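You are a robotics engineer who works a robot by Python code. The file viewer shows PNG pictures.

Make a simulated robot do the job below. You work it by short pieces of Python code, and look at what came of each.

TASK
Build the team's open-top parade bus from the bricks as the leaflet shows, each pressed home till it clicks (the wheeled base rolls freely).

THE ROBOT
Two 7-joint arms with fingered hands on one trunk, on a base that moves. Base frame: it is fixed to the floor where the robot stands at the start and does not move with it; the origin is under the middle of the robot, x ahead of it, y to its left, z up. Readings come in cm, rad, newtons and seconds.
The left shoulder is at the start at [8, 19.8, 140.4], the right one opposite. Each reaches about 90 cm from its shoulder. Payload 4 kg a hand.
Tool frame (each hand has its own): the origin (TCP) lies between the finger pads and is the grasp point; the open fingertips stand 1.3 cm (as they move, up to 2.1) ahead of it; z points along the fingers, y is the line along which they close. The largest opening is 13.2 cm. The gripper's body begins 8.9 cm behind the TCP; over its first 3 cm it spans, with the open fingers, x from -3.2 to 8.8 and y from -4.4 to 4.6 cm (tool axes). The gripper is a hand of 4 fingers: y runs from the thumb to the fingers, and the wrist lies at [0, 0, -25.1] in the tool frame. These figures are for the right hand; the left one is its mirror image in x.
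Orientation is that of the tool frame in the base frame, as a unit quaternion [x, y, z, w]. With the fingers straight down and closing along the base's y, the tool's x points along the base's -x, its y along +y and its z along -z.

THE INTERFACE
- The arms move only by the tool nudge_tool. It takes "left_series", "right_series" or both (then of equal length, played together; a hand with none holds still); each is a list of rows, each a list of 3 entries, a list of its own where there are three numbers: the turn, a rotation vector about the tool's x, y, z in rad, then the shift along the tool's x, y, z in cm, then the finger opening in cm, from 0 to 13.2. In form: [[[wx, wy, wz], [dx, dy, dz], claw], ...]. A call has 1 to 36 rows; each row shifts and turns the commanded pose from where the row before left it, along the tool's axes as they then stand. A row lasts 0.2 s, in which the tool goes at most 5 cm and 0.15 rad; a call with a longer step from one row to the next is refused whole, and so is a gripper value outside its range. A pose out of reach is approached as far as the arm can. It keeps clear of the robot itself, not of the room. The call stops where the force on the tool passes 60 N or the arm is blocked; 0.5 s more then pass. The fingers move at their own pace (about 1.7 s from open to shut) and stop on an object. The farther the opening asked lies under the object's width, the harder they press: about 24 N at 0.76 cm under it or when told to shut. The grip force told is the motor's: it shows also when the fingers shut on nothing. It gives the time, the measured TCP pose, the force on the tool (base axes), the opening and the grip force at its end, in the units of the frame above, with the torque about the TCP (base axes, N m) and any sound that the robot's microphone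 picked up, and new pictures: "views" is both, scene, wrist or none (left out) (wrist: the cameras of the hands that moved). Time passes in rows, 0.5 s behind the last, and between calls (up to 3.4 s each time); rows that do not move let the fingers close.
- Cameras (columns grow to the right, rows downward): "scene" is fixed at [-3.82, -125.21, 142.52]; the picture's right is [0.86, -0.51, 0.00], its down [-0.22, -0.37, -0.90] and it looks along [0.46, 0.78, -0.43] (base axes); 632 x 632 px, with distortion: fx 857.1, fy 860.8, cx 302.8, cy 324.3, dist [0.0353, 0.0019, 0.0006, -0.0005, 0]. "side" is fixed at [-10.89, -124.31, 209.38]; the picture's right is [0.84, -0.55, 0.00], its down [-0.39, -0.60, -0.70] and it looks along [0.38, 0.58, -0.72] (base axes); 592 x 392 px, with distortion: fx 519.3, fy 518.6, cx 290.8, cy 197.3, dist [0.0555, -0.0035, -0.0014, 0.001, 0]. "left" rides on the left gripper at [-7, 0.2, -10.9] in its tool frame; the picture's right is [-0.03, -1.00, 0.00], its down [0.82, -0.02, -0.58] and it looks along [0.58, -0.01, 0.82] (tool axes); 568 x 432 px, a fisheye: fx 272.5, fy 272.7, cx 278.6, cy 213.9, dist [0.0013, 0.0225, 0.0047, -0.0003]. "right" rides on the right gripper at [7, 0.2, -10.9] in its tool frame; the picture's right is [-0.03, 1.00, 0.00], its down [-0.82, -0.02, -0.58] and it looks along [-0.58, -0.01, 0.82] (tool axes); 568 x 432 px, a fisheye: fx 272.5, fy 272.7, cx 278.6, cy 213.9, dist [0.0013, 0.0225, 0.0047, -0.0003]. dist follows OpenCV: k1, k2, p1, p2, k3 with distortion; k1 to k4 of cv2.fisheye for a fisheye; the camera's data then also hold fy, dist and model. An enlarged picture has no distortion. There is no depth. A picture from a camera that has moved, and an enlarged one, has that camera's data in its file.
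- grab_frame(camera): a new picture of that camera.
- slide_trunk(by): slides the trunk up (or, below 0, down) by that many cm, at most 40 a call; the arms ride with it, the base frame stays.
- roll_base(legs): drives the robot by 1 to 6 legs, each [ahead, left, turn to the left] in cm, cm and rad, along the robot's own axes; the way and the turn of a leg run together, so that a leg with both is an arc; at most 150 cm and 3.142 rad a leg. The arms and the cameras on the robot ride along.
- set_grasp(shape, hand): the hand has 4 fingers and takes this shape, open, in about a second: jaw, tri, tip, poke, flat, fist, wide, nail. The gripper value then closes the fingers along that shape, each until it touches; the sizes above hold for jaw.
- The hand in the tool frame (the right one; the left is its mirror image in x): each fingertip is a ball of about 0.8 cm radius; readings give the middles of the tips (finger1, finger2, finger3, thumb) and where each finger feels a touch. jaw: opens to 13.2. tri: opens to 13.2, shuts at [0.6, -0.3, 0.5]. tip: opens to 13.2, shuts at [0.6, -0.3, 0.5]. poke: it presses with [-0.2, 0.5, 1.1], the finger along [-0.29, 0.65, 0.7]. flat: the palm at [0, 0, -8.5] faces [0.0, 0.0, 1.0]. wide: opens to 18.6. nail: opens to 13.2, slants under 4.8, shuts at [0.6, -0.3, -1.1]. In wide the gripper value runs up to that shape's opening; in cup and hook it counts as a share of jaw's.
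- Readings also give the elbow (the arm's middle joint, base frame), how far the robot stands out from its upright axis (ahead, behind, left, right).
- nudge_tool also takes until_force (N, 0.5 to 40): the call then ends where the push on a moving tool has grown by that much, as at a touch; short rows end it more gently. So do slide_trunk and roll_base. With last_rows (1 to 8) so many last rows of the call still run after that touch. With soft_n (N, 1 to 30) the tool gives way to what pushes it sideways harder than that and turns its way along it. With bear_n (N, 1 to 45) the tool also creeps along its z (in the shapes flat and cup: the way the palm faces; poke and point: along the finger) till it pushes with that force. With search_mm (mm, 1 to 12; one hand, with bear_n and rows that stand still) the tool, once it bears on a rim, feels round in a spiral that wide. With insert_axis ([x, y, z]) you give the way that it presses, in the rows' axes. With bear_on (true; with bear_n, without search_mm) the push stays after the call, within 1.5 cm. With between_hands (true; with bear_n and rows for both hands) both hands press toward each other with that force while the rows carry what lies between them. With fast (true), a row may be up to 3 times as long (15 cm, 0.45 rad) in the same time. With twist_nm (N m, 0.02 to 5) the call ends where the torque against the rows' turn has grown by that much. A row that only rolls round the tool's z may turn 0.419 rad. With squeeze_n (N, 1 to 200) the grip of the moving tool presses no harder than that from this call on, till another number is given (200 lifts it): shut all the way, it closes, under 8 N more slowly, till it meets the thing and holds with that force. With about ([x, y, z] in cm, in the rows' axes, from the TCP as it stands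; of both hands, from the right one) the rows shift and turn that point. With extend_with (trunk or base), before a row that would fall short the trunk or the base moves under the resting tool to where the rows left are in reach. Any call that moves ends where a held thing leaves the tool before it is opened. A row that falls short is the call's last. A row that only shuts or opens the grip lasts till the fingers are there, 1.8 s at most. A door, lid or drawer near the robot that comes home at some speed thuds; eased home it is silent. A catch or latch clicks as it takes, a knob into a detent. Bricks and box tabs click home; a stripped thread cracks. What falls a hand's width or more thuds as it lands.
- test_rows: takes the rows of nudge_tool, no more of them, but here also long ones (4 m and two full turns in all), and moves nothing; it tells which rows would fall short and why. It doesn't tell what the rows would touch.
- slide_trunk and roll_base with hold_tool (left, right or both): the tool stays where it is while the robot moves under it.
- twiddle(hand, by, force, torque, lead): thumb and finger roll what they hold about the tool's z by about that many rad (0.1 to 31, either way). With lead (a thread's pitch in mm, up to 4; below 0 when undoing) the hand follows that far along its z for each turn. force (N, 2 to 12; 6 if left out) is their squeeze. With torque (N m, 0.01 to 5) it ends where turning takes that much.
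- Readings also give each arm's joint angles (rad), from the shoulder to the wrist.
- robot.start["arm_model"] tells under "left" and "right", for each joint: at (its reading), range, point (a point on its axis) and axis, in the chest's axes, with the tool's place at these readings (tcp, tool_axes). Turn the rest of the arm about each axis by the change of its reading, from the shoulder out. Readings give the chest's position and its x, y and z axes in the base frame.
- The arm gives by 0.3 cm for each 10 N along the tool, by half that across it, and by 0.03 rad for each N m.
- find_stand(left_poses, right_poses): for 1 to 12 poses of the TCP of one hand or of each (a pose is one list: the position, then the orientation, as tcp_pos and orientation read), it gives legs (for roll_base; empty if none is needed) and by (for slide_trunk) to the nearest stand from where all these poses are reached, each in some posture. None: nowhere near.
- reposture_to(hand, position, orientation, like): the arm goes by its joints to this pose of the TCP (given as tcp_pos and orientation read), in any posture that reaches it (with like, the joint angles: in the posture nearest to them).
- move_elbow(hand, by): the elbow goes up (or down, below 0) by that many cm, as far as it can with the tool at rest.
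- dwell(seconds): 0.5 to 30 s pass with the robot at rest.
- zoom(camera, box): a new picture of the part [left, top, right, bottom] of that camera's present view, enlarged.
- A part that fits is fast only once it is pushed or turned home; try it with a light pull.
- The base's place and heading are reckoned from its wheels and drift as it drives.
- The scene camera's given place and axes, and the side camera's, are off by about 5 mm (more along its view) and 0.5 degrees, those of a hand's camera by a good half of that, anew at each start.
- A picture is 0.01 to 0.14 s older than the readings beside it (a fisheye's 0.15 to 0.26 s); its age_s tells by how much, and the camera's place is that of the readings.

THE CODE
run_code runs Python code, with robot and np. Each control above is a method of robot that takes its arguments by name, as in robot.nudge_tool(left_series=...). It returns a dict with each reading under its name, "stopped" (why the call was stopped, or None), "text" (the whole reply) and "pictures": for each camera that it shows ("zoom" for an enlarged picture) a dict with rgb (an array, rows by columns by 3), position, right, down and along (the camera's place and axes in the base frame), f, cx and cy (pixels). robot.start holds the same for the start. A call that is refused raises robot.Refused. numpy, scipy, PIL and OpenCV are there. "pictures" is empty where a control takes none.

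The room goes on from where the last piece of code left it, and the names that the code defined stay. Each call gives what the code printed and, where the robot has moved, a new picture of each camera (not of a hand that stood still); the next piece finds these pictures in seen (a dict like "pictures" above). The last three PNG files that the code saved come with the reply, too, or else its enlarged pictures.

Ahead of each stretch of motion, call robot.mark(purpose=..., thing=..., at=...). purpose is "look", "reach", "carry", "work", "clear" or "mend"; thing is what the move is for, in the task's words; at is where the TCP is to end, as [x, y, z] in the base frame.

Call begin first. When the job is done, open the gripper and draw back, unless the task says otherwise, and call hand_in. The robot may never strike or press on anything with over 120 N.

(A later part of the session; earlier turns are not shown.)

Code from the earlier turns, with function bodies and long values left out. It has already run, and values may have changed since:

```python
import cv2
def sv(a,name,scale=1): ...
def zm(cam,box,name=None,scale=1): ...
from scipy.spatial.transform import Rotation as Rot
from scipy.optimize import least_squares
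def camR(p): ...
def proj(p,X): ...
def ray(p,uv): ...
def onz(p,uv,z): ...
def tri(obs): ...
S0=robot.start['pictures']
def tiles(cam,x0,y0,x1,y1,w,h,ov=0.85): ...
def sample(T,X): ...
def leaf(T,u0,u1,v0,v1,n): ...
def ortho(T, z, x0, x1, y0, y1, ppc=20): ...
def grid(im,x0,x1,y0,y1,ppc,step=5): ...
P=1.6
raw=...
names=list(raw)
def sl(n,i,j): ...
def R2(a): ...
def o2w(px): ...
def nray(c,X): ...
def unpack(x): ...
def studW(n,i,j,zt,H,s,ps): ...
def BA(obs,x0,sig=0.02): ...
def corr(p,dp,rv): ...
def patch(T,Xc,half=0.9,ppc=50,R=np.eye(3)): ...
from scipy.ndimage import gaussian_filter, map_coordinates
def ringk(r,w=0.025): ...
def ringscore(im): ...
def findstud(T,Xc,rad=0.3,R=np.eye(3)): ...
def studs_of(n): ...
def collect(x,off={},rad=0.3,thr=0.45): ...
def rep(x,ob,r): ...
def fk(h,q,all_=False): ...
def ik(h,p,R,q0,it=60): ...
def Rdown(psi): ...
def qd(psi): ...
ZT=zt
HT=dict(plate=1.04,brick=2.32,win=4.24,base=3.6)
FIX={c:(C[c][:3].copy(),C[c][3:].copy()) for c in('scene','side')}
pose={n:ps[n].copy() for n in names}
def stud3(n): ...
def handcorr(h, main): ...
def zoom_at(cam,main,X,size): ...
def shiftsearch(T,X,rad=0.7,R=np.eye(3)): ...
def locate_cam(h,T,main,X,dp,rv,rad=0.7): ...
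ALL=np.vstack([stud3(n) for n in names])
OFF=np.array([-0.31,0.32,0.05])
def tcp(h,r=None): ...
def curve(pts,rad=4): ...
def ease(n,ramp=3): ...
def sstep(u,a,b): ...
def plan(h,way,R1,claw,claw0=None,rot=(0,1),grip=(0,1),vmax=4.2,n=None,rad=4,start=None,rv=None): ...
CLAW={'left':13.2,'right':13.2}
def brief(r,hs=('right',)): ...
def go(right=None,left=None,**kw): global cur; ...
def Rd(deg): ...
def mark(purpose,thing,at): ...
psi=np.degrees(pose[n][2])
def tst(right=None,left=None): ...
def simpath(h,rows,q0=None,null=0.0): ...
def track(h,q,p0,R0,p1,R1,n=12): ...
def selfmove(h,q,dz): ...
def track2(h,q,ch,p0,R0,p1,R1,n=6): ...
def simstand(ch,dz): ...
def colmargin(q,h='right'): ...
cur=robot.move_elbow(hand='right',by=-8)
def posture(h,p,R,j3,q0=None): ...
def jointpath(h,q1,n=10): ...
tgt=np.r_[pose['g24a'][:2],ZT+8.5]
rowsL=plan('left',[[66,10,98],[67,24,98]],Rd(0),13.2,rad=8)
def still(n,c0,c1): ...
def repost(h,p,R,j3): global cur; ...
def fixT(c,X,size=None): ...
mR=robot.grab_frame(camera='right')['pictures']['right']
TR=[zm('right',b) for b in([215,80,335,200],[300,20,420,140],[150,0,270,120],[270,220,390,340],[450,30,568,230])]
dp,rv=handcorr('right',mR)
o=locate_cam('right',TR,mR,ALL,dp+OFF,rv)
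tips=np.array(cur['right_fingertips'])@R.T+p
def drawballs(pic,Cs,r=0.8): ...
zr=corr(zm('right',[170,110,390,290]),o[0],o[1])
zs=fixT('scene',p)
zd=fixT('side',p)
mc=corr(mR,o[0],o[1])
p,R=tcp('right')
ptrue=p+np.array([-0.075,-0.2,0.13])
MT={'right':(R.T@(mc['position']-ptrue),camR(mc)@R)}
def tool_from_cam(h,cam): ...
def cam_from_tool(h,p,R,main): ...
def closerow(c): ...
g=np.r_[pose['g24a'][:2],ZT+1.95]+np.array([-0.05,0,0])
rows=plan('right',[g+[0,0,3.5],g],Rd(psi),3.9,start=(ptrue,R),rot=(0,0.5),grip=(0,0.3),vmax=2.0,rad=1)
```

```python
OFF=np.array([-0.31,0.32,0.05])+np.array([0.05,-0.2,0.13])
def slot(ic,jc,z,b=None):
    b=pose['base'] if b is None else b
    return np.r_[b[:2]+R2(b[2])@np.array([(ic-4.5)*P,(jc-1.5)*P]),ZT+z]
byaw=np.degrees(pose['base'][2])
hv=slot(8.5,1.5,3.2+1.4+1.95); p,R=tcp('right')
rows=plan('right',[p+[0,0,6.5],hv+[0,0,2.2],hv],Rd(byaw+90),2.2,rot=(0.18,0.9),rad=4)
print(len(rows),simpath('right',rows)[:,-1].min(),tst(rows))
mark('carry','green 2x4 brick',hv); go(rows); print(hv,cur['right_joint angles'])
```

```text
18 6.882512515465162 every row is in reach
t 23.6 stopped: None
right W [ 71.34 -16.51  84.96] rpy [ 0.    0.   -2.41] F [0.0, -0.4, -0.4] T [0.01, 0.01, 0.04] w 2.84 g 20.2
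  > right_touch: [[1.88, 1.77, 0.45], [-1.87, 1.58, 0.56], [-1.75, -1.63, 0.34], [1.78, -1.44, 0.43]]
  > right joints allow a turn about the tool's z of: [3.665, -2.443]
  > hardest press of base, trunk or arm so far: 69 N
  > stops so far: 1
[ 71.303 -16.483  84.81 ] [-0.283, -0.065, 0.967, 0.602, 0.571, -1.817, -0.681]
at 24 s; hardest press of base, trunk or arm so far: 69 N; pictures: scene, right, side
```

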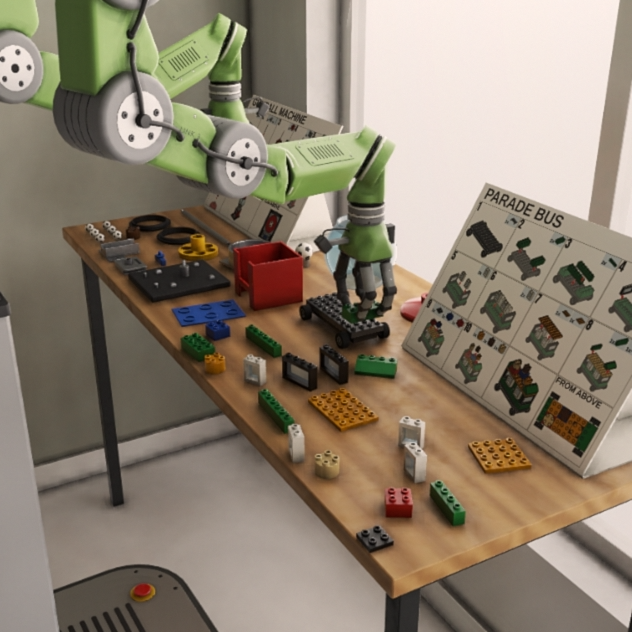

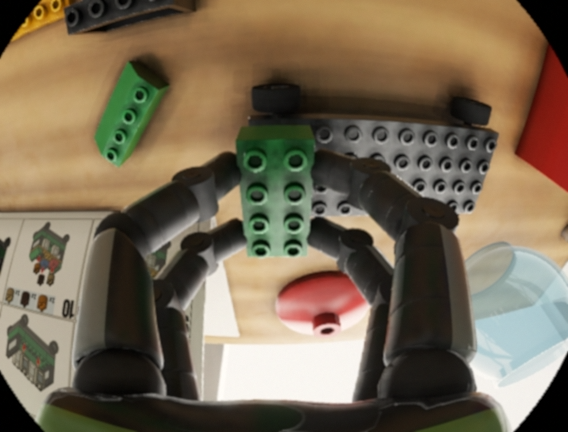

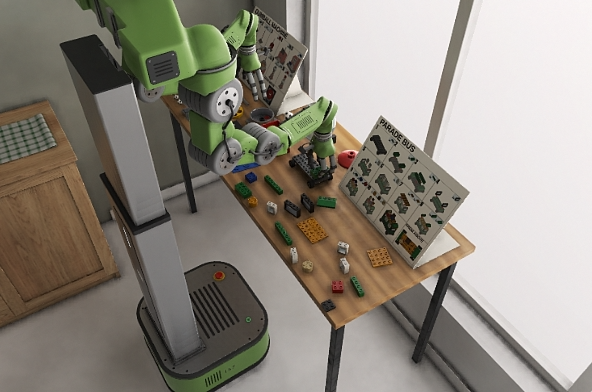

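```python
TOP={(i,j):3.2 for i in range(10) for j in range(4)}   # top face height of each cell of the bus
NOSTUD=set()
loose=[n for n in names if n!='base']
BODY=dict(plate=0.64,brick=1.92,win=3.84)
def toy_local(): return np.array([[(i-4.5)*P,(j-1.5)*P,z+0.4] for (i,j),z in TOP.items() if (i,j) not in NOSTUD])
def toyW(L,b): return np.c_[L[:,:2]@R2(b[2]).T+b[:2],L[:,2]+ZT]
def part_local(n): return np.array([np.r_[sl(n,i,j),HT[raw[n][2]]] for i,j in studs_of(n)])   # origin: middle of the underside
def detect(T,X,rad,thr=0.5,R=np.eye(3)):
    out=[]
    for k,x in enumerate(X):
        f=findstud(T,x,rad,R)
        if f and f[1]>thr: d=f[0]-f[2]['position']; out.append((k,d/np.linalg.norm(d),f[1]))
    return out
def perp(v,d): return v-d*(v*d).sum(1)[:,None]
def handtiles(h,cam,groups,maxsz=190):
    T=[]
    for X in groups:
        uv=proj(cam,X); ok=(uv[:,0]>0)&(uv[:,0]<568)&(uv[:,1]>0)&(uv[:,1]<380)
        if not ok.any(): continue
        lo=uv[ok].min(0)-22; hi=uv[ok].max(0)+22; c=(lo+hi)/2; w=int(np.clip((hi-lo).max(),90,300))
        l=int(np.clip(c[0]-w/2,0,568-w)); t=int(np.clip(c[1]-w/2,0,432-w)); T.append(zm(h,[l,t,l+w,t+w]))
    return T
def retarget(p,main,cam):
    q=dict(p); D=camR(cam).T@camR(main); M=camR(p)@D.T
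    q['position']=np.array(cam['position']); q['right'],q['down'],q['along']=M; return q
def fit_toy(Tf,rad=0.75):
    L=toy_local(); b=pose['base'].copy()
    sh=[shiftsearch([p],toyW(L,b)[::2],rad) for p in Tf]; b[:2]+=max(sh,key=lambda s:s[1])[0][:2]
    for rd in(0.35,0.2):
        O=[(p['position'],detect([p],toyW(L,b),rd)) for p in Tf]; O=[(o,d) for o,d in O if d]
        f=lambda b:np.concatenate([perp(toyW(L[[k for k,_,_ in d]],b)-o,np.array([x[1] for x in d])).ravel() for o,d in O])/0.01
        b=least_squares(f,b,loss='cauchy').x
    e=np.linalg.norm(f(b).reshape(-1,3),axis=1)*0.01
    return b,[len(d) for _,d in O],np.median(e)
INH={}  # part pose in the tool frame
def measure(h='right',held=None,toy=True,near=(),draw=True,toyrad=0.75):
    global LAST
    p,R=tcp(h); main=robot.grab_frame(camera=h)['pictures'][h]; cam=cam_from_tool(h,p,R,main); Tf=[]
    L=toy_local()
    if toy:
        ctr=slot(4.5,1.5,max(TOP.values())+0.5); Tf=[fixT('scene',ctr),fixT('side',ctr)]
        b,k,e=fit_toy(Tf,toyrad); print('bus',b[:2],np.degrees(b[2]).round(2),'moved',(b-pose['base'])[:2],k,round(e,4)); pose['base']=b
    groups=[]; XS=[]
    if toy: W=toyW(L,pose['base']); groups+=[W[L[:,0]<0],W[L[:,0]>0]]; XS.append(W)
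    for n in near: groups.append(stud3(n)); XS.append(stud3(n))
    X=np.vstack(XS)
    if held:
        Lh=part_local(held); ph,Rh=p+R@INH[h][0],R@INH[h][1]; groups.append(Lh@Rh.T+ph)
    T0=handtiles(h,cam,groups); T=[retarget(t,main,cam) for t in T0]
    X=X[np.array([(x-cam['position'])@cam['along']>0 for x in X])]
    sh,_=shiftsearch(T,X[::max(1,len(X)//25)],0.6); z=np.r_[-sh,0,0,0]
    for rd in(0.35,0.2):
        Tc=[corr(t,z[:3],z[3:]) for t in T]; d=detect(Tc,X,rd); D=np.array([x[1] for x in d])@Rot.from_rotvec(z[3:]).as_matrix(); XX=X[[x[0] for x in d]]
        f=lambda z:np.r_[(perp(XX-cam['position']-z[:3],D@Rot.from_rotvec(z[3:]).as_matrix().T)/0.008).ravel(),z[:3]/0.3,z[3:]/0.004]
        z=least_squares(f,z,loss='cauchy',f_scale=2).x
    e=np.linalg.norm(f(z)[:-6].reshape(-1,3),axis=1)*0.008
    cam=corr(cam,z[:3],z[3:]); T=[corr(t,z[:3],z[3:]) for t in T]; pv,Rv=tool_from_cam(h,cam)
    print('tool seen',pv,'minus reading',pv-p,'rot',z[3:],'n',(e<0.04).sum(),'/',len(e),np.median(e).round(4))
    res=dict(p=pv,R=Rv,T=T,Tf=Tf,cam=cam)
    if held:
        ph,Rh=pv+Rv@INH[h][0],Rv@INH[h][1]; Th=[T[-1]]
        sh,_=shiftsearch(Th,Lh@Rh.T+ph,0.6); y=np.r_[sh,0,0,0]
        Wf=lambda y,k:Lh[k]@(Rot.from_rotvec(y[3:]).as_matrix()@Rh).T+ph+y[:3]
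        for it,rd in enumerate((0.4,0.3,0.2)):
            O=[(t['position'],detect([t],Wf(y,slice(None)),rd,0.5 if t is Th[0] else 0.55),w) for t,w in [(Th[0],0.004)]+([(t,0.012) for t in Tf] if it else [])]; O=[o for o in O if o[1]]
            f=lambda y:np.concatenate([perp(Wf(y,[k for k,_,_ in d])-o,np.array([x[1] for x in d])).ravel()/w for o,d,w in O]+[y[:3]/0.4,y[3:5]/0.03,y[5:]/0.1])
            y=least_squares(f,y,loss='cauchy',f_scale=2.5).x
        print('held n',[len(d) for _,d,_ in O],'res',[np.linalg.norm(perp(Wf(y,[k for k,_,_ in d])-o,np.array([x[1] for x in d])),axis=1).round(3).tolist() for o,d,w in O])
        ph=ph+y[:3]; Rh=Rot.from_rotvec(y[3:]).as_matrix()@Rh; INH[h]=(Rv.T@(ph-pv),Rv.T@Rh)
        print('held at',ph,'rpy',Rot.from_matrix(Rh).as_euler('xyz',degrees=True).round(2),'in hand',INH[h][0]); res.update(ph=ph,Rh=Rh)
    if draw:
        ims=[]
        for t in ([T[-1]]+Tf):
            im=np.ascontiguousarray(t['rgb']).copy()
            for col,XX in (((255,0,0),X),)+((((0,255,255),Lh@Rh.T+ph),) if held else ()):
                for u in proj(t,XX):
                    if np.all(np.abs(u)<5000): cv2.circle(im,tuple((u*16).astype(int).tolist()),24,col,-1,cv2.LINE_AA,4)
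            ims.append(cv2.resize(im,(int(im.shape[1]*520/im.shape[0]),520),interpolation=cv2.INTER_AREA if im.shape[0]>520 else cv2.INTER_CUBIC))
        sv(np.hstack(ims),'m.png')
    LAST=res; return res
def Rz(deg): return Rot.from_euler('z',deg,degrees=True).as_matrix()
INH['right']=(np.array([0,0,1.95]),Rd(0).T@Rz(0)); loose.remove('g24a')
m=measure('right','g24a',near=['slope'])
print(slot(8.5,1.5,3.2),np.degrees(pose['base'][2])+90)
```

```text
bus [ 71.55  -10.098] -92.28 moved [-0.014 -0.01 ] [25, 21] 0.0105
tool seen [ 71.259 -16.687  85.064] minus reading [-0.081 -0.177  0.104] rot [0.001 0.004 0.003] n 26 / 27 0.0058
held n [8, 3, 6] res [[0.002, 0.002, 0.012, 0.033, 0.006, 0.01, 0.006, 0.003], [0.073, 0.062, 0.069], [0.07, 0.06, 0.1, 0.062, 0.075, 0.107]]
held at [ 71.145 -16.664  83.25 ] rpy [-0.22 -0.39 -2.92] in hand [0.108 0.017 1.815]
[ 71.295 -16.493  81.46 ] -2.2823670944622734
at 24 s; hardest press of base, trunk or arm so far: 69 N; pictures: m.png
```

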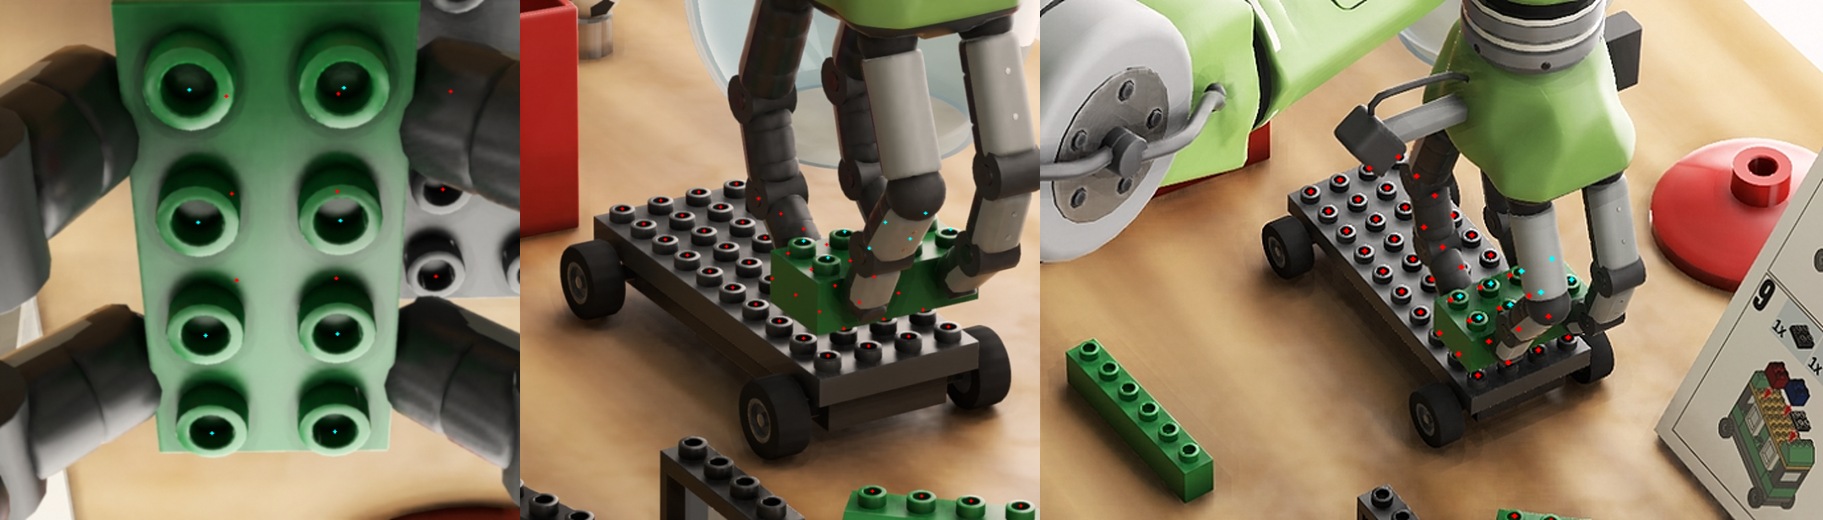

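```python
def joint(m,h,held,X):
    T,Tf,cam=m['T'],m['Tf'],m['cam']; Lh=part_local(held); ph,Rh=m['ph'],m['Rh']
    dX=detect(T,X,0.2); XX=X[[x[0] for x in dX]]; DX=np.array([x[1] for x in dX])
    W0=Lh@Rh.T+ph; dH=detect([T[-1]],W0,0.25); kH=[x[0] for x in dH]; DH=np.array([x[1] for x in dH]).reshape(-1,3)
    OF=[(t['position'],detect([t],W0,0.25,0.55)) for t in Tf]; OF=[o for o in OF if o[1]]
    Wf=lambda y,k:Lh[k]@(Rot.from_rotvec(y[3:6]).as_matrix()@Rh).T+ph+y[:3]
    def parts(y):
        Rc=Rot.from_rotvec(y[9:]).as_matrix(); o=cam['position']+y[6:9]
        return [perp(XX-o,DX@Rc.T),perp(Wf(y,kH)-o,DH@Rc.T)]+[perp(Wf(y,[k for k,_,_ in d])-o2,np.array([x[1] for x in d])) for o2,d in OF]
    f=lambda y:np.concatenate([a.ravel()/0.008 for a in parts(y)]+[y[:3]/0.4,y[3:5]/0.03,y[5:6]/0.1,y[6:9]/0.2,y[9:]/0.004])
    y=least_squares(f,np.zeros(12),loss='soft_l1',f_scale=1.5).x
    y=least_squares(f,y,loss='cauchy',f_scale=2.5).x
    print('joint d',y,'res',[np.median(np.linalg.norm(a,axis=1)).round(3) for a in parts(y) if len(a)],[len(a) for a in parts(y)])
    ph=ph+y[:3]; Rh=Rot.from_rotvec(y[3:6]).as_matrix()@Rh; cam=corr(cam,y[6:9],y[9:]); pv,Rv=tool_from_cam(h,cam)
    INH[h]=(Rv.T@(ph-pv),Rv.T@Rh); m.update(ph=ph,Rh=Rh,p=pv,R=Rv,cam=cam,T=[corr(t,y[6:9],y[9:]) for t in T])
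    print('held at',ph,'rpy',Rot.from_matrix(Rh).as_euler('xyz',degrees=True).round(2),'in hand',INH[h][0],'tool',pv)
    return m
m=joint(m,'right','g24a',np.vstack([toyW(toy_local(),pose['base']),stud3('slope')]))
rows_=[]
for t in [m['T'][-1]]+m['Tf']:
    row=[]
    for x in part_local('g24a')@m['Rh'].T+m['ph']:
        im,_=patch([t],x,0.8,100); im=im.copy(); cv2.circle(im,(80,80),28,(255,0,0),1); cv2.circle(im,(80,80),46,(255,0,0),1); row.append(im)
    rows_.append(np.hstack(row))
sv(np.vstack(rows_),'a.png')
```

```text
joint d [-0.008 -0.013 -0.018 -0.009 -0.011 -0.003 -0.119  0.025 -0.05  -0.001 -0.008 -0.001] res [np.float64(0.013), np.float64(0.013), np.float64(0.022), np.float64(0.036)] [27, 8, 3, 6]
held at [ 71.137 -16.677  83.232] rpy [-0.68 -1.06 -3.09] in hand [0.094 0.001 1.838] tool [ 71.223 -16.681  85.071]
at 24 s; hardest press of base, trunk or arm so far: 69 N; pictures: a.png
```

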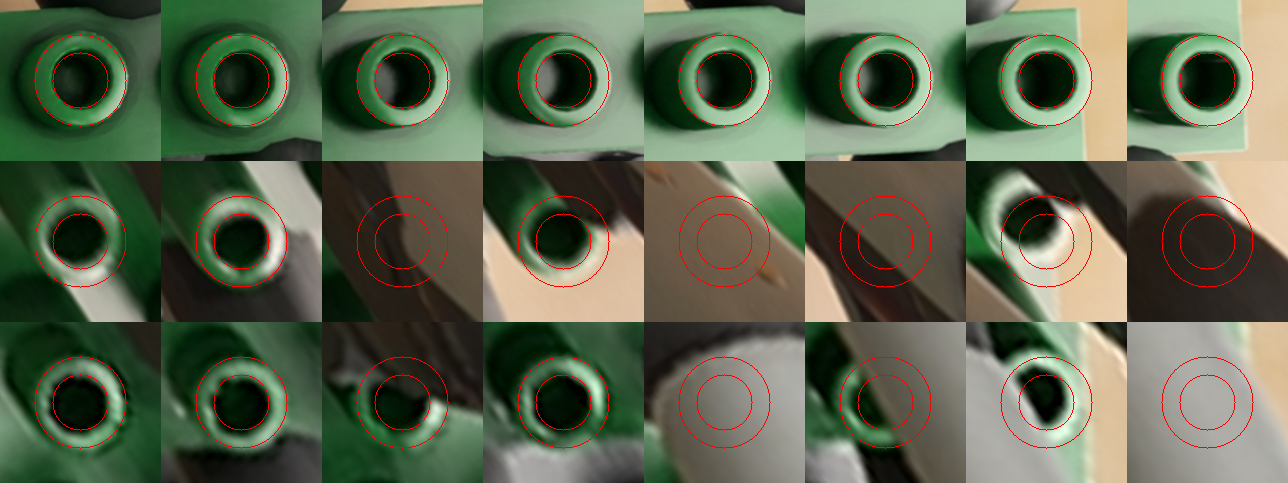

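```python
_fs0=findstud
ANG=np.linspace(0,2*np.pi,48,endpoint=False); RR=np.arange(0.14,0.62,0.008)
def findstud(T,Xc,rad=0.3,R=np.eye(3)):
    f=_fs0(T,Xc,rad,R)
    if f is None or f[1]<0.35: return None
    X,s0,p=f; U=np.outer(np.cos(ANG),R[:,0])+np.outer(np.sin(ANG),R[:,1])
    for it in range(2):
        uv=proj(p,(X+U[:,None,:]*RR[None,:,None]).reshape(-1,3))
        if uv.min()<0 or uv[:,0].max()>p['rgb'].shape[1]-1 or uv[:,1].max()>p['rgb'].shape[0]-1: return None
        im=cv2.remap(np.ascontiguousarray(p['rgb']),uv[:,0].reshape(48,-1).astype(np.float32),uv[:,1].reshape(48,-1).astype(np.float32),cv2.INTER_CUBIC).astype(float)
        g=im.mean(2); g=gaussian_filter(g,(0.6,2),mode=('wrap','nearest')); d=np.gradient(g,axis=1)
        mi=(RR>0.2)&(RR<0.37); mo=(RR>0.39)&(RR<0.54)
        ri=RR[mi][d[:,mi].argmax(1)]; wi=d[:,mi].max(1); ro=RR[mo][(-d[:,mo]).argmax(1)]; wo=(-d[:,mo]).max(1)
        oki=(wi>0.12)&(ri>RR[mi][0])&(ri<RR[mi][-1]); oko=(wo>0.25)&(ro>RR[mo][0])&(ro<RR[mo][-1])
        A=np.r_[np.c_[np.cos(ANG),np.sin(ANG),np.ones(48),np.zeros(48)][oki],np.c_[np.cos(ANG),np.sin(ANG),np.zeros(48),np.ones(48)][oko],[[0,0,1,0],[0,0,0,1]]]
        y=np.r_[ri[oki],ro[oko],0.285,0.46]; s_=np.array([0,0,0.285,0.46])
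        for sg in(0.04,0.025,0.02,0.02):
            w=1/(1+((A@s_-y)/sg)**2); w[-2:]=3; s_=np.linalg.lstsq(A*w[:,None],y*w,rcond=None)[0]
        X=X+R[:,0]*s_[0]+R[:,1]*s_[1]
    e=np.abs(A@s_-y); ni=oki.sum(); q=(e[:ni]<0.03).sum()/48
    return X,(q-0.2),p     # 0.5 = 70 % of the hole's rim is found
def showres(m,held):
    W=part_local(held)@m['Rh'].T+m['ph']
    for t in [m['T'][-1]]+m['Tf']:
        print([(k,(f[0]-x)[:2].round(3).tolist(),round(f[1],2)) for k,x in enumerate(W) for f in [findstud([t],x,0.35)] if f])
m=measure('right','g24a',near=['slope'],draw=False); showres(m,'g24a')
m=joint(m,'right','g24a',np.vstack([toyW(toy_local(),pose['base']),stud3('slope')])); showres(m,'g24a')
sv(m['Tf'][0]['rgb'],'a.png',2)
```

```text
bus [ 71.544 -10.09 ] -92.29 moved [-0.005  0.007] [22, 20] 0.0102
tool seen [ 71.27  -16.67   85.061] minus reading [-0.07  -0.16   0.101] rot [-0.     0.004  0.003] n 26 / 26 0.0033
held n [8, 3] res [[0.003, 0.003, 0.003, 0.004, 0.001, 0.003, 0.003, 0.002], [0.084, 0.077, 0.08]]
held at [ 71.143 -16.642  83.26 ] rpy [-0.21 -0.15 -2.98] in hand [0.121 0.024 1.801]
[(0, [0.0, -0.003], np.float64(0.8)), (1, [0.001, 0.002], np.float64(0.8)), (2, [0.001, -0.003], np.float64(0.8)), (3, [0.002, 0.004], np.float64(0.59)), (4, [0.001, -0.0], np.float64(0.8)), (5, [0.004, 0.001], np.float64(0.78)), (6, [-0.002, -0.002], np.float64(0.8)), (7, [-0.002, 0.002], np.float64(0.8))]
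[(0, [-0.158, -0.159], np.float64(0.76)), (1, [-0.147, -0.155], np.float64(0.72)), (3, [-0.158, -0.146], np.float64(0.61)), (6, [-0.199, -0.196], np.float64(0.8))]
[(0, [-0.1, -0.035], np.float64(0.8)), (1, [-0.092, -0.028], np.float64(0.76)), (2, [-0.107, -0.027], np.float64(0.53)), (3, [-0.095, -0.045], np.float64(0.74)), (5, [-0.1, -0.056], np.float64(0.47)), (6, [-0.123, -0.059], np.float64(0.51))]
joint d [ 0.018 -0.01  -0.026 -0.009 -0.021 -0.003 -0.116  0.032 -0.048 -0.002 -0.008 -0.001] res [np.float64(0.009), np.float64(0.017), np.float64(0.023), np.float64(0.028)] [26, 8, 3, 3]
held at [ 71.161 -16.652  83.234] rpy [-0.69 -1.37 -3.12] in hand [0.083 0.009 1.835] tool [ 71.236 -16.661  85.07 ]
[(0, [0.02, -0.016], np.float64(0.8)), (1, [0.024, 0.0], np.float64(0.8)), (2, [0.021, -0.011], np.float64(0.8)), (3, [0.026, 0.002], np.float64(0.59)), (4, [0.009, -0.003], np.float64(0.8)), (5, [0.02, 0.001], np.float64(0.76)), (6, [-0.012, 0.0], np.float64(0.8)), (7, [-0.002, 0.004], np.float64(0.8))]
[(0, [-0.036, -0.043], np.float64(0.78)), (1, [-0.012, -0.01], np.float64(0.72)), (3, [-0.064, -0.062], np.float64(0.63)), (6, [-0.208, -0.257], np.float64(0.8))]
[(0, [-0.023, 0.01], np.float64(0.8)), (1, [-0.009, 0.03], np.float64(0.76)), (2, [-0.049, -0.008], np.float64(0.51)), (3, [-0.036, -0.014], np.float64(0.72)), (5, [-0.062, -0.052], np.float64(0.47)), (6, [-0.11, -0.089], np.float64(0.49))]
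at 24 s; hardest press of base, trunk or arm so far: 69 N; pictures: a.png
```

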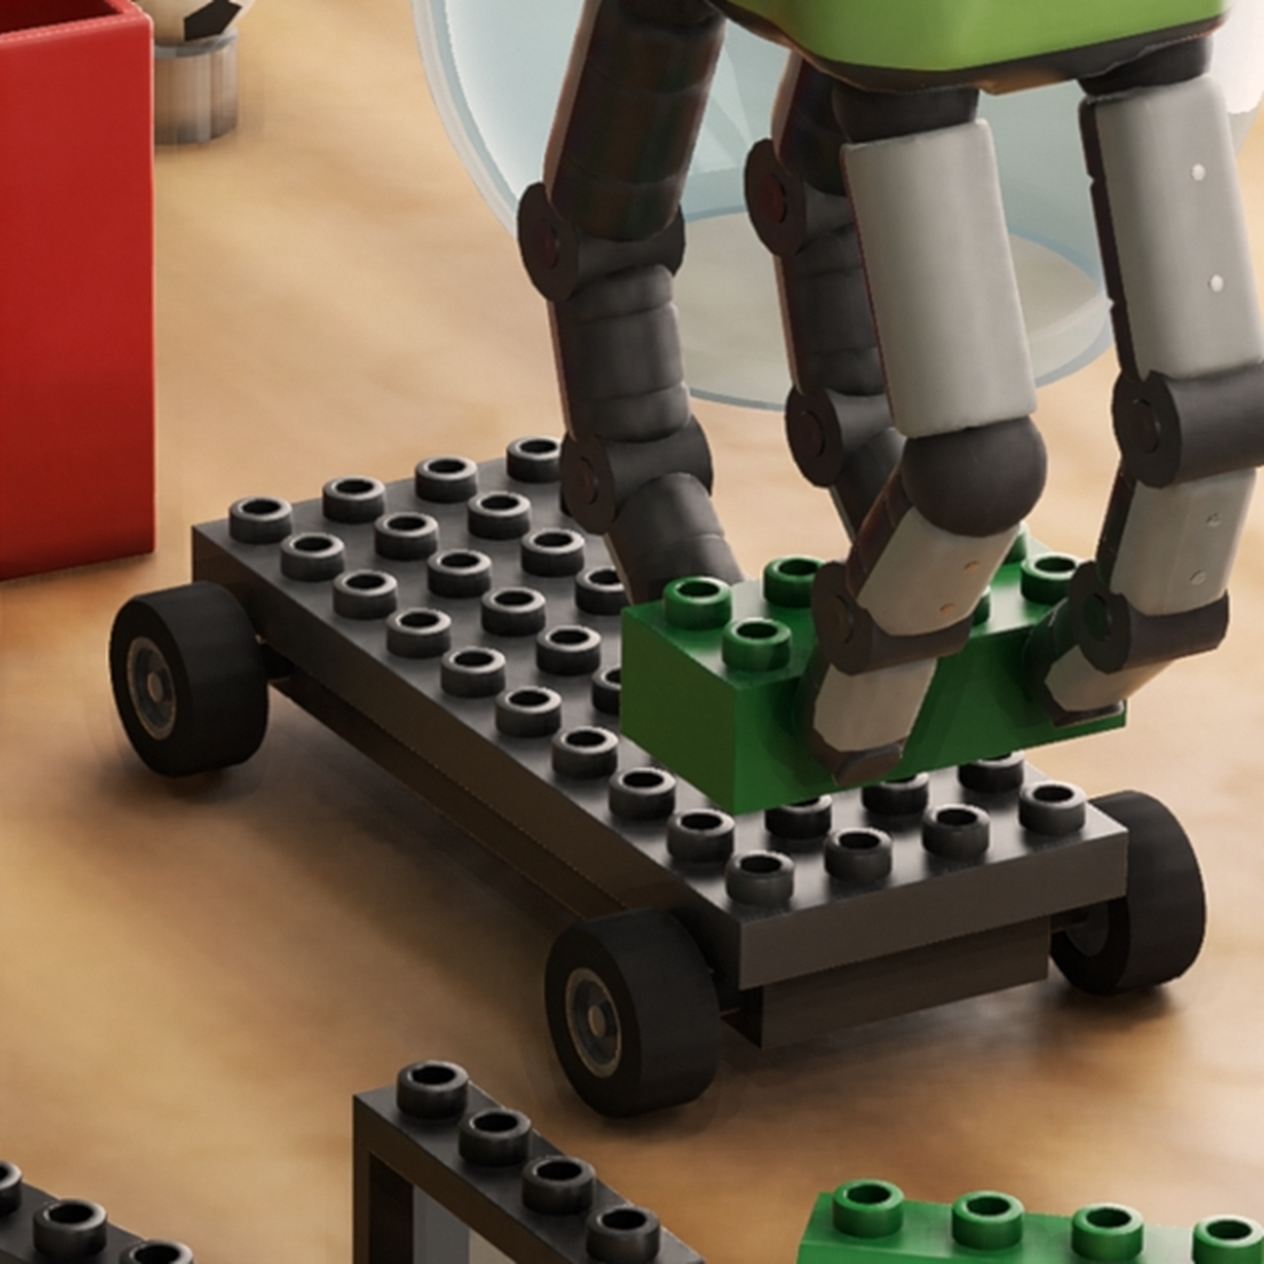

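```python
cur=robot.dwell(seconds=0.5); brief(cur)
m=measure('right','g24a',near=['slope'],draw=False); showres(m,'g24a')
print([ (t['age_s'],t['f']) for t in m['T']+m['Tf']])
main=robot.grab_frame(camera='right')['pictures']['right']
for box in ([220,60,500,340],[200,100,400,300]):
    t=retarget(zm('right',box),main,m['cam']); W=toyW(toy_local(),pose['base'])
    for XX in (W,part_local('g24a')@m['Rh'].T+m['ph']):
        e=np.array([(f[0]-x)[:2] for x in XX for f in [findstud([t],x,0.3)] if f and f[1]>0.5]); print(box,len(e),e.mean(0),e.std(0))
for t in m['Tf']:
    e=np.array([(f[0]-x)[:2] for x in W for f in [findstud([t],x,0.3)] if f and f[1]>0.5]); print(len(e),e.mean(0),e.std(0))
```

```text
t 24.1 stopped: None
right W [ 71.41 -16.56  84.88] rpy [ 0.    0.   -2.52] F [0.2, 0.0, -0.5] T [-0.01, -0.02, -0.01] w 2.84 g 20.0
  > left_mean force: [-0.03, 0.12, -0.32]
  > right_mean force: [0.34, 0.04, 0.22]
  > right_touch: [[1.85, 1.62, 0.41], [-1.77, 1.56, 0.44], [-1.84, -1.62, 0.38], [1.81, -1.5, 0.38]]
  > hardest press of base, trunk or arm so far: 69 N
  > stops so far: 1
bus [ 71.545 -10.09 ] -92.28 moved [0.001 0.   ] [22, 18] 0.0095
tool seen [ 71.313 -16.591  84.855] minus reading [-0.097 -0.031 -0.025] rot [ 0.003 -0.001  0.003] n 25 / 25 0.0033
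held n [8, 4, 4] res [[0.004, 0.006, 0.004, 0.003, 0.004, 0.004, 0.001, 0.001], [0.015, 0.016, 0.025, 0.029], [0.028, 0.03, 0.051, 0.03]]
held at [ 71.144 -16.556  83.099] rpy [ 0.01  0.02 -3.13] in hand [0.172 0.022 1.756]
[(0, [0.004, 0.002], np.float64(0.8)), (1, [0.005, -0.004], np.float64(0.8)), (2, [0.004, -0.001], np.float64(0.8)), (3, [0.001, -0.002], np.float64(0.59)), (4, [0.001, 0.003], np.float64(0.8)), (5, [0.003, -0.003], np.float64(0.8)), (6, [-0.001, 0.001], np.float64(0.8)), (7, [0.0, -0.0], np.float64(0.8))]
[(0, [-0.024, -0.015], np.float64(0.8)), (1, [-0.025, -0.025], np.float64(0.7)), (3, [-0.034, -0.009], np.float64(0.59)), (6, [-0.039, -0.011], np.float64(0.76))]
[(0, [-0.032, 0.001], np.float64(0.76)), (1, [-0.033, 0.002], np.float64(0.8)), (2, [-0.047, 0.019], np.float64(0.59)), (3, [-0.034, -0.007], np.float64(0.68)), (5, [-0.029, -0.006], np.float64(0.3)), (6, [-0.04, -0.002], np.float64(0.42))]
[(0.238, 644.8), (0.238, 822.1), (0.238, 853.5), (0.238, 1094.4), (0.04, 5161.3), (0.047, 3140.7)]
[220, 60, 500, 340] 21 [-0.002 -0.009] [0.003 0.004]
[220, 60, 500, 340] 8 [-0.003 -0.007] [0.002 0.001]
[200, 100, 400, 300] 5 [0.003 0.002] [0.003 0.004]
[200, 100, 400, 300] 8 [ 0.003 -0.003] [0.001 0.002]
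22 [ 0.005 -0.006] [0.006 0.01 ]
19 [-0.011  0.003] [0.007 0.011]
at 24 s; hardest press of base, trunk or arm so far: 69 N; pictures: scene, side, 179_zoom.png, 181_zoom.png, 182_zoom.png
```

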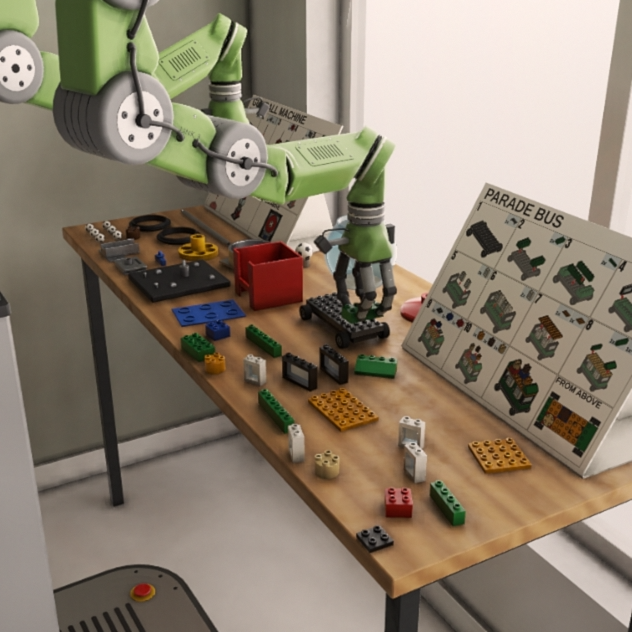

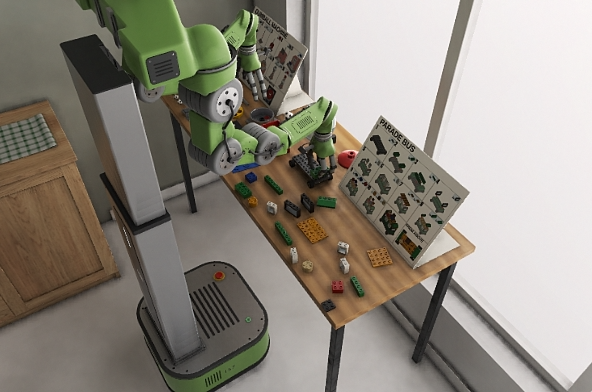

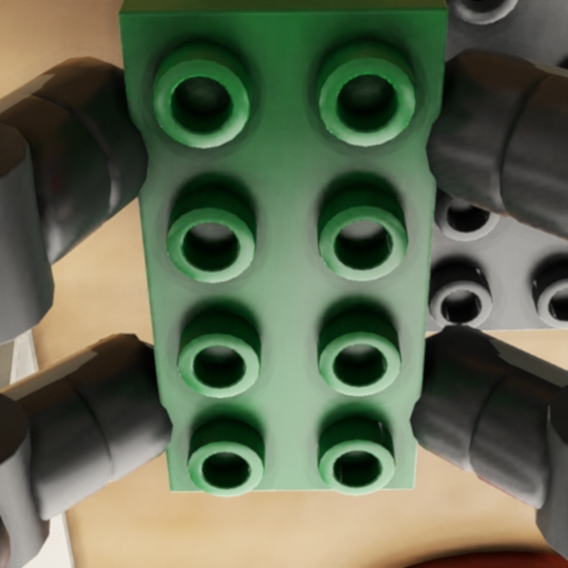

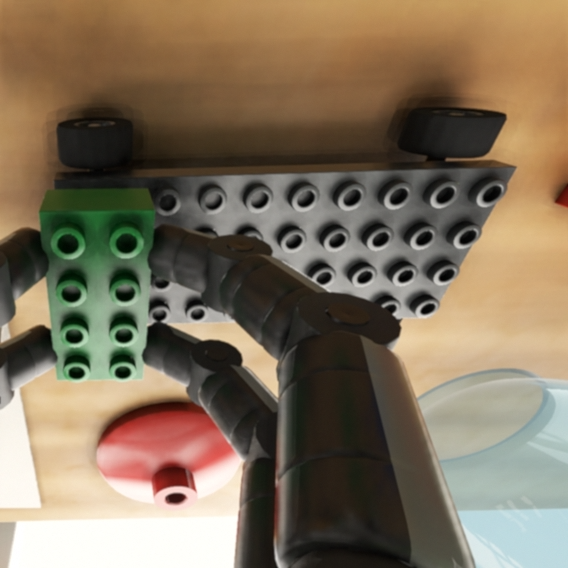

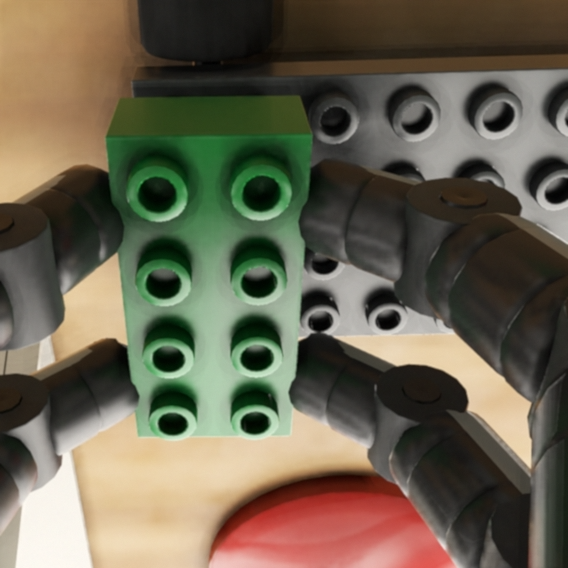

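```python
def hold(n,h='right'): return [[[0,0,0],[0,0,0],CLAW[h]] for _ in range(n)]
def toolfor(m,pt,Rt):
    # tool pose that puts the held part at pt,Rt
    D=Rt@m['Rh'].T; return pt+D@(m['p']-m['ph']),D@m['R']
def byaw(): return np.degrees(pose['base'][2])
pt=slot(8.5,1.5,3.2+0.55)+[0.015,0,0]; Rt=Rz(byaw()+90)
p1,R1=toolfor(m,pt,Rt)
rows=plan('right',[p1],R1,2.2,start=(m['p'],m['R']),n=3)
mark('carry','green 2x4 brick',p1); go(rows+hold(3))
m=measure('right','g24a',near=['slope'],draw=False); showres(m,'g24a'); print(pt,byaw()+90); sv(m['Tf'][0]['rgb'],'a.png',1.5)
```

```text
t 25.4 stopped: None
right W [ 71.54 -16.43  83.77] rpy [-0.12  0.11 -1.38] F [-0.1, 0.4, 0.3] T [-0.02, -0.01, 0.02] w 2.84 g 20.2
  > left_mean force: [0.16, 0.23, 0.1]
  > right_mean force: [0.25, -0.01, 0.15]
  > right_touch: [[1.74, 1.59, 0.39], [-1.8, 1.6, 0.53], [-1.93, -1.69, 0.39], [1.78, -1.45, 0.36]]
  > right joints allow a turn about the tool's z of: [3.84, -2.269]
  > hardest press of base, trunk or arm so far: 69 N
  > stops so far: 1
bus [ 71.548 -10.051] -92.49 moved [0.003 0.039] [18, 13] 0.0089
tool seen [ 71.428 -16.453  83.624] minus reading [-0.112 -0.023 -0.146] rot [ 0.005  0.    -0.   ] n 24 / 24 0.0041
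held n [8, 4, 4] res [[0.004, 0.005, 0.001, 0.003, 0.004, 0.003, 0.001, 0.001], [0.003, 0.007, 0.001, 0.008], [0.023, 0.017, 0.022, 0.019]]
held at [ 71.247 -16.419  81.881] rpy [-0.03  0.28 -2.12] in hand [0.178 0.024 1.744]
[(0, [0.003, 0.003], np.float64(0.8)), (1, [0.003, -0.004], np.float64(0.8)), (2, [0.001, 0.0], np.float64(0.8)), (3, [-0.001, -0.003], np.float64(0.59)), (4, [-0.002, 0.003], np.float64(0.8)), (5, [0.002, -0.003], np.float64(0.78)), (6, [-0.0, 0.001], np.float64(0.8)), (7, [-0.0, -0.001], np.float64(0.8))]
[(0, [0.004, -0.0], np.float64(0.74)), (1, [0.001, -0.009], np.float64(0.78)), (3, [-0.0, -0.001], np.float64(0.8)), (6, [0.001, 0.012], np.float64(0.76))]
[(0, [-0.025, 0.0], np.float64(0.74)), (1, [-0.018, 0.004], np.float64(0.65)), (2, [-0.021, 0.007], np.float64(0.57)), (3, [-0.022, 0.001], np.float64(0.78)), (5, [-0.029, 0.016], np.float64(0.45)), (6, [-0.016, 0.015], np.float64(0.51))]
[ 71.305 -16.485  82.01 ] -2.4903905683207768
at 25 s; hardest press of base, trunk or arm so far: 69 N; pictures: scene, right, side, a.png
```

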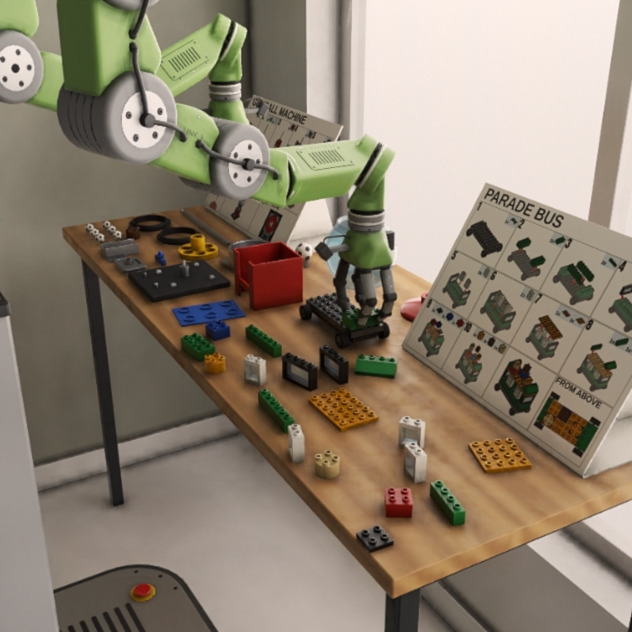

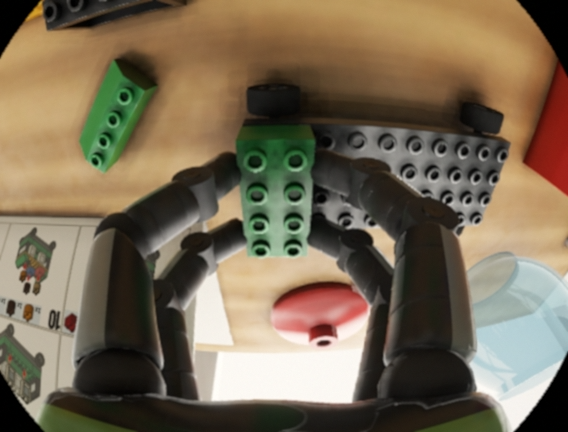

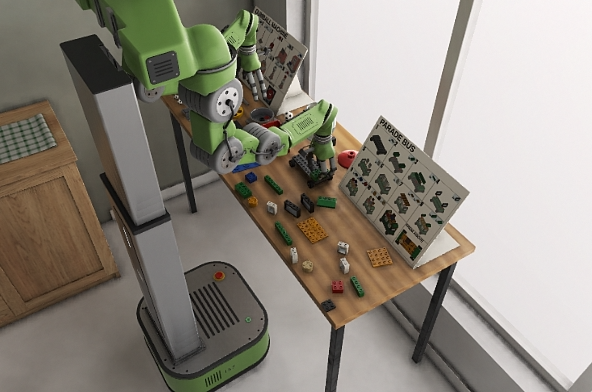

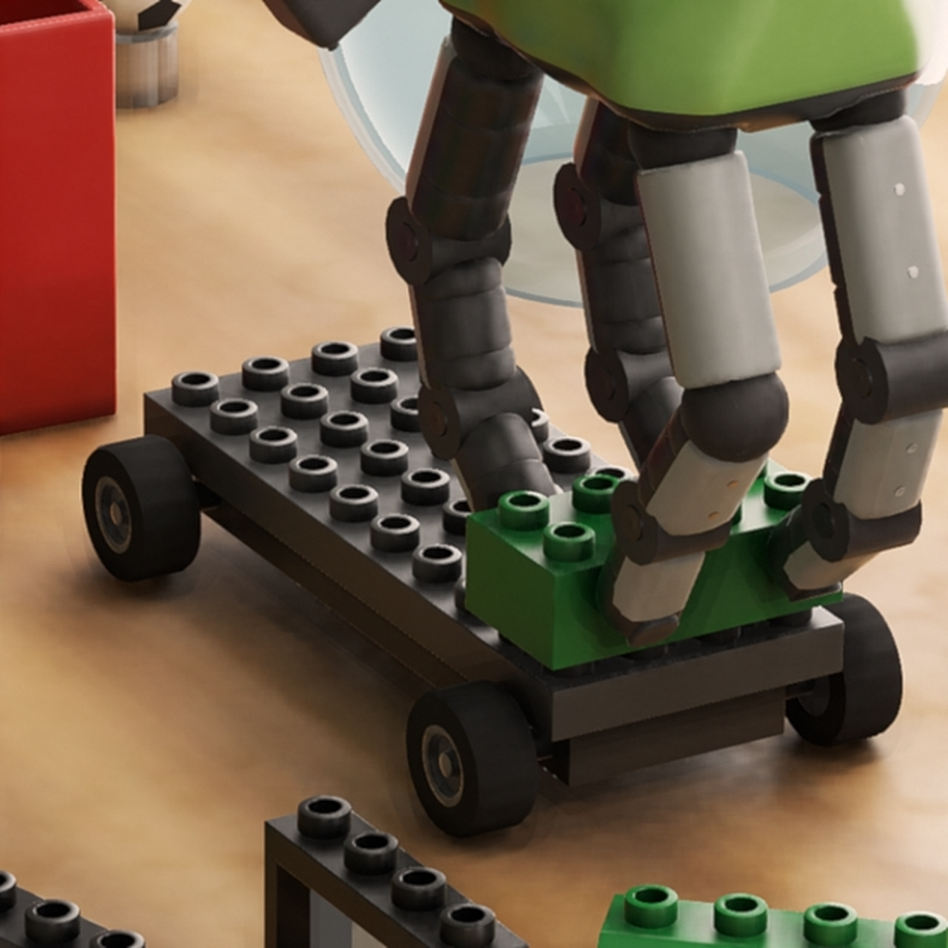

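```python
def down(n,dz,h='right'): return [[[0,0,0],[0,0,dz],CLAW[h]] for _ in range(n)]
mark('work','green 2x4 brick',p1-[0,0,0.55])
for k in range(6):
    go(down(1,0.2)+hold(2))
    if 'click' in cur['text'] or cur['stopped'] or abs(cur['right_contact_force'][2])>25: break
```

```text
t 26.1 stopped: None
right W [ 71.59 -16.52  83.64] rpy [-0.12  0.11 -1.49] F [-1.1, -0.1, 2.7] T [0.0, -0.03, 0.01] w 2.85 g 19.6
  > left_mean force: [-0.19, -0.11, 0.09]
  > right_mean force: [-0.72, -0.2, 2.04]
  > right_touch: [[1.87, 1.73, 0.36], [-1.77, 1.56, 0.55], [-1.86, -1.6, 0.33], [1.82, -1.5, 0.35]]
  > right joints allow a turn about the tool's z of: [3.84, -2.269]
  > hardest press of base, trunk or arm so far: 69 N
  > stops so far: 1
t 26.8 stopped: None
right W [ 71.6  -16.49  83.61] rpy [-0.12  0.11 -1.38] F [-2.7, 0.3, 5.4] T [-0.02, 0.05, 0.0] w 2.85 g 19.6
  > left_mean force: [-0.16, -0.14, 0.38]
  > right_mean force: [-1.44, -0.08, 5.49]
  > right_touch: [[1.92, 1.64, 0.41], [-1.83, 1.61, 0.4], [-1.91, -1.6, 0.44], [1.85, -1.51, 0.4]]
  > right joints allow a turn about the tool's z of: [3.84, -2.269]
  > hardest press of base, trunk or arm so far: 69 N
  > stops so far: 1
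t 27.6 stopped: None
right W [ 71.48 -16.18  83.54] rpy [-0.    0.11 -1.38] F [-2.2, -0.4, 7.9] T [0.02, 0.05, -0.02] w 2.85 g 20.1
  > left_mean force: [-0.16, 0.1, 0.26]
  > right_mean force: [-1.76, 0.26, 7.68]
  > right_touch: [[1.93, 1.66, 0.35], [-1.79, 1.59, 0.44], [-1.9, -1.58, 0.41], [1.78, -1.56, 0.38]]
  > right joints allow a turn about the tool's z of: [3.84, -2.269]
  > hardest press of base, trunk or arm so far: 69 N
  > stops so far: 1
t 28.3 stopped: None
right W [ 71.49 -16.16  83.49] rpy [-0.    0.11 -1.38] F [-3.2, 0.4, 12.9] T [-0.01, 0.05, -0.02] w 2.84 g 20.3
  > left_mean force: [-0.46, -0.09, 0.01]
  > right_mean force: [-2.31, 0.28, 11.54]
  > right_touch: [[1.85, 1.7, 0.44], [-1.76, 1.61, 0.39], [-1.88, -1.62, 0.38], [1.88, -1.5, 0.54]]
  > right joints allow a turn about the tool's z of: [3.84, -2.269]
  > hardest press of base, trunk or arm so far: 69 N
  > stops so far: 1
t 29.0 stopped: None
right W [ 71.61 -16.28  83.51] rpy [ 0.   -0.11 -1.38] F [-3.0, 0.7, 16.3] T [0.0, 0.1, -0.03] w 2.84 g 19.9
  > left_mean force: [-0.13, 0.06, 0.13]
  > right_mean force: [-3.14, -0.05, 15.55]
  > right_touch: [[1.9, 1.65, 0.42], [-1.82, 1.62, 0.45], [-1.94, -1.7, 0.4], [1.94, -1.41, 0.44]]
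  > right joints allow a turn about the tool's z of: [3.84, -2.269]
  > hardest press of base, trunk or arm so far: 69 N
  > stops so far: 1
t 29.7 stopped: None
right W [ 71.62 -16.23  83.47] rpy [ 0.   -0.11 -1.38] F [-4.9, -0.8, 18.7] T [0.02, 0.09, -0.01] w 2.89 g 20.9
  > left_mean force: [-0.21, 0.13, -0.19]
  > right_mean force: [-3.88, 0.25, 18.12]
  > right_touch: [[1.8, 1.68, 0.4], [-1.79, 1.63, 0.42], [-1.94, -1.6, 0.43], [1.91, -1.49, 0.45]]
  > right joints allow a turn about the tool's z of: [3.84, -2.269]
  > hardest press of base, trunk or arm so far: 69 N
  > stops so far: 1
at 30 s; hardest press of base, trunk or arm so far: 69 N; pictures: scene, side
```

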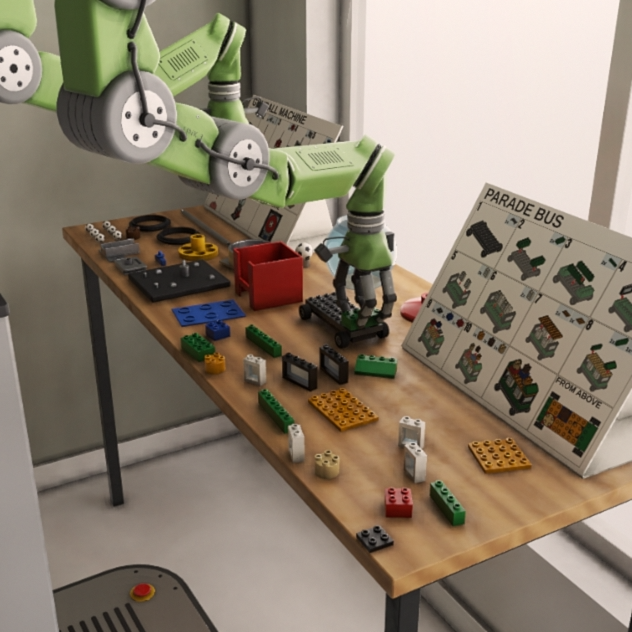

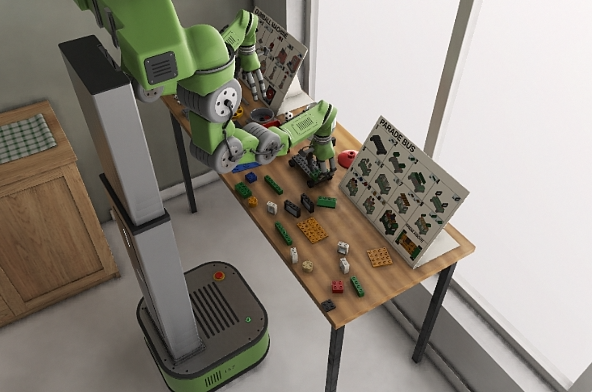

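```python
m=measure('right','g24a',near=['slope'],draw=False); print(slot(8.5,1.5,3.2),byaw()+90); sv(m['Tf'][0]['rgb'],'a.png',1.8)
```

```text
bus [71.541 -9.879] -92.36 moved [-0.007  0.172] [17, 14] 0.0104
tool seen [ 71.49  -16.3    83.393] minus reading [-0.13  -0.07  -0.077] rot [ 0.003 -0.     0.001] n 23 / 23 0.0038
held n [8, 4, 4] res [[0.003, 0.004, 0.003, 0.003, 0.004, 0.003, 0.001, 0.001], [0.003, 0.004, 0.002, 0.011], [0.027, 0.027, 0.032, 0.02]]
held at [ 71.297 -16.268  81.744] rpy [ 0.31  0.3  -2.3 ] in hand [0.197 0.021 1.649]
[ 71.277 -16.274  81.46 ] -2.3624172862366066
at 30 s; hardest press of base, trunk or arm so far: 69 N; pictures: a.png
```

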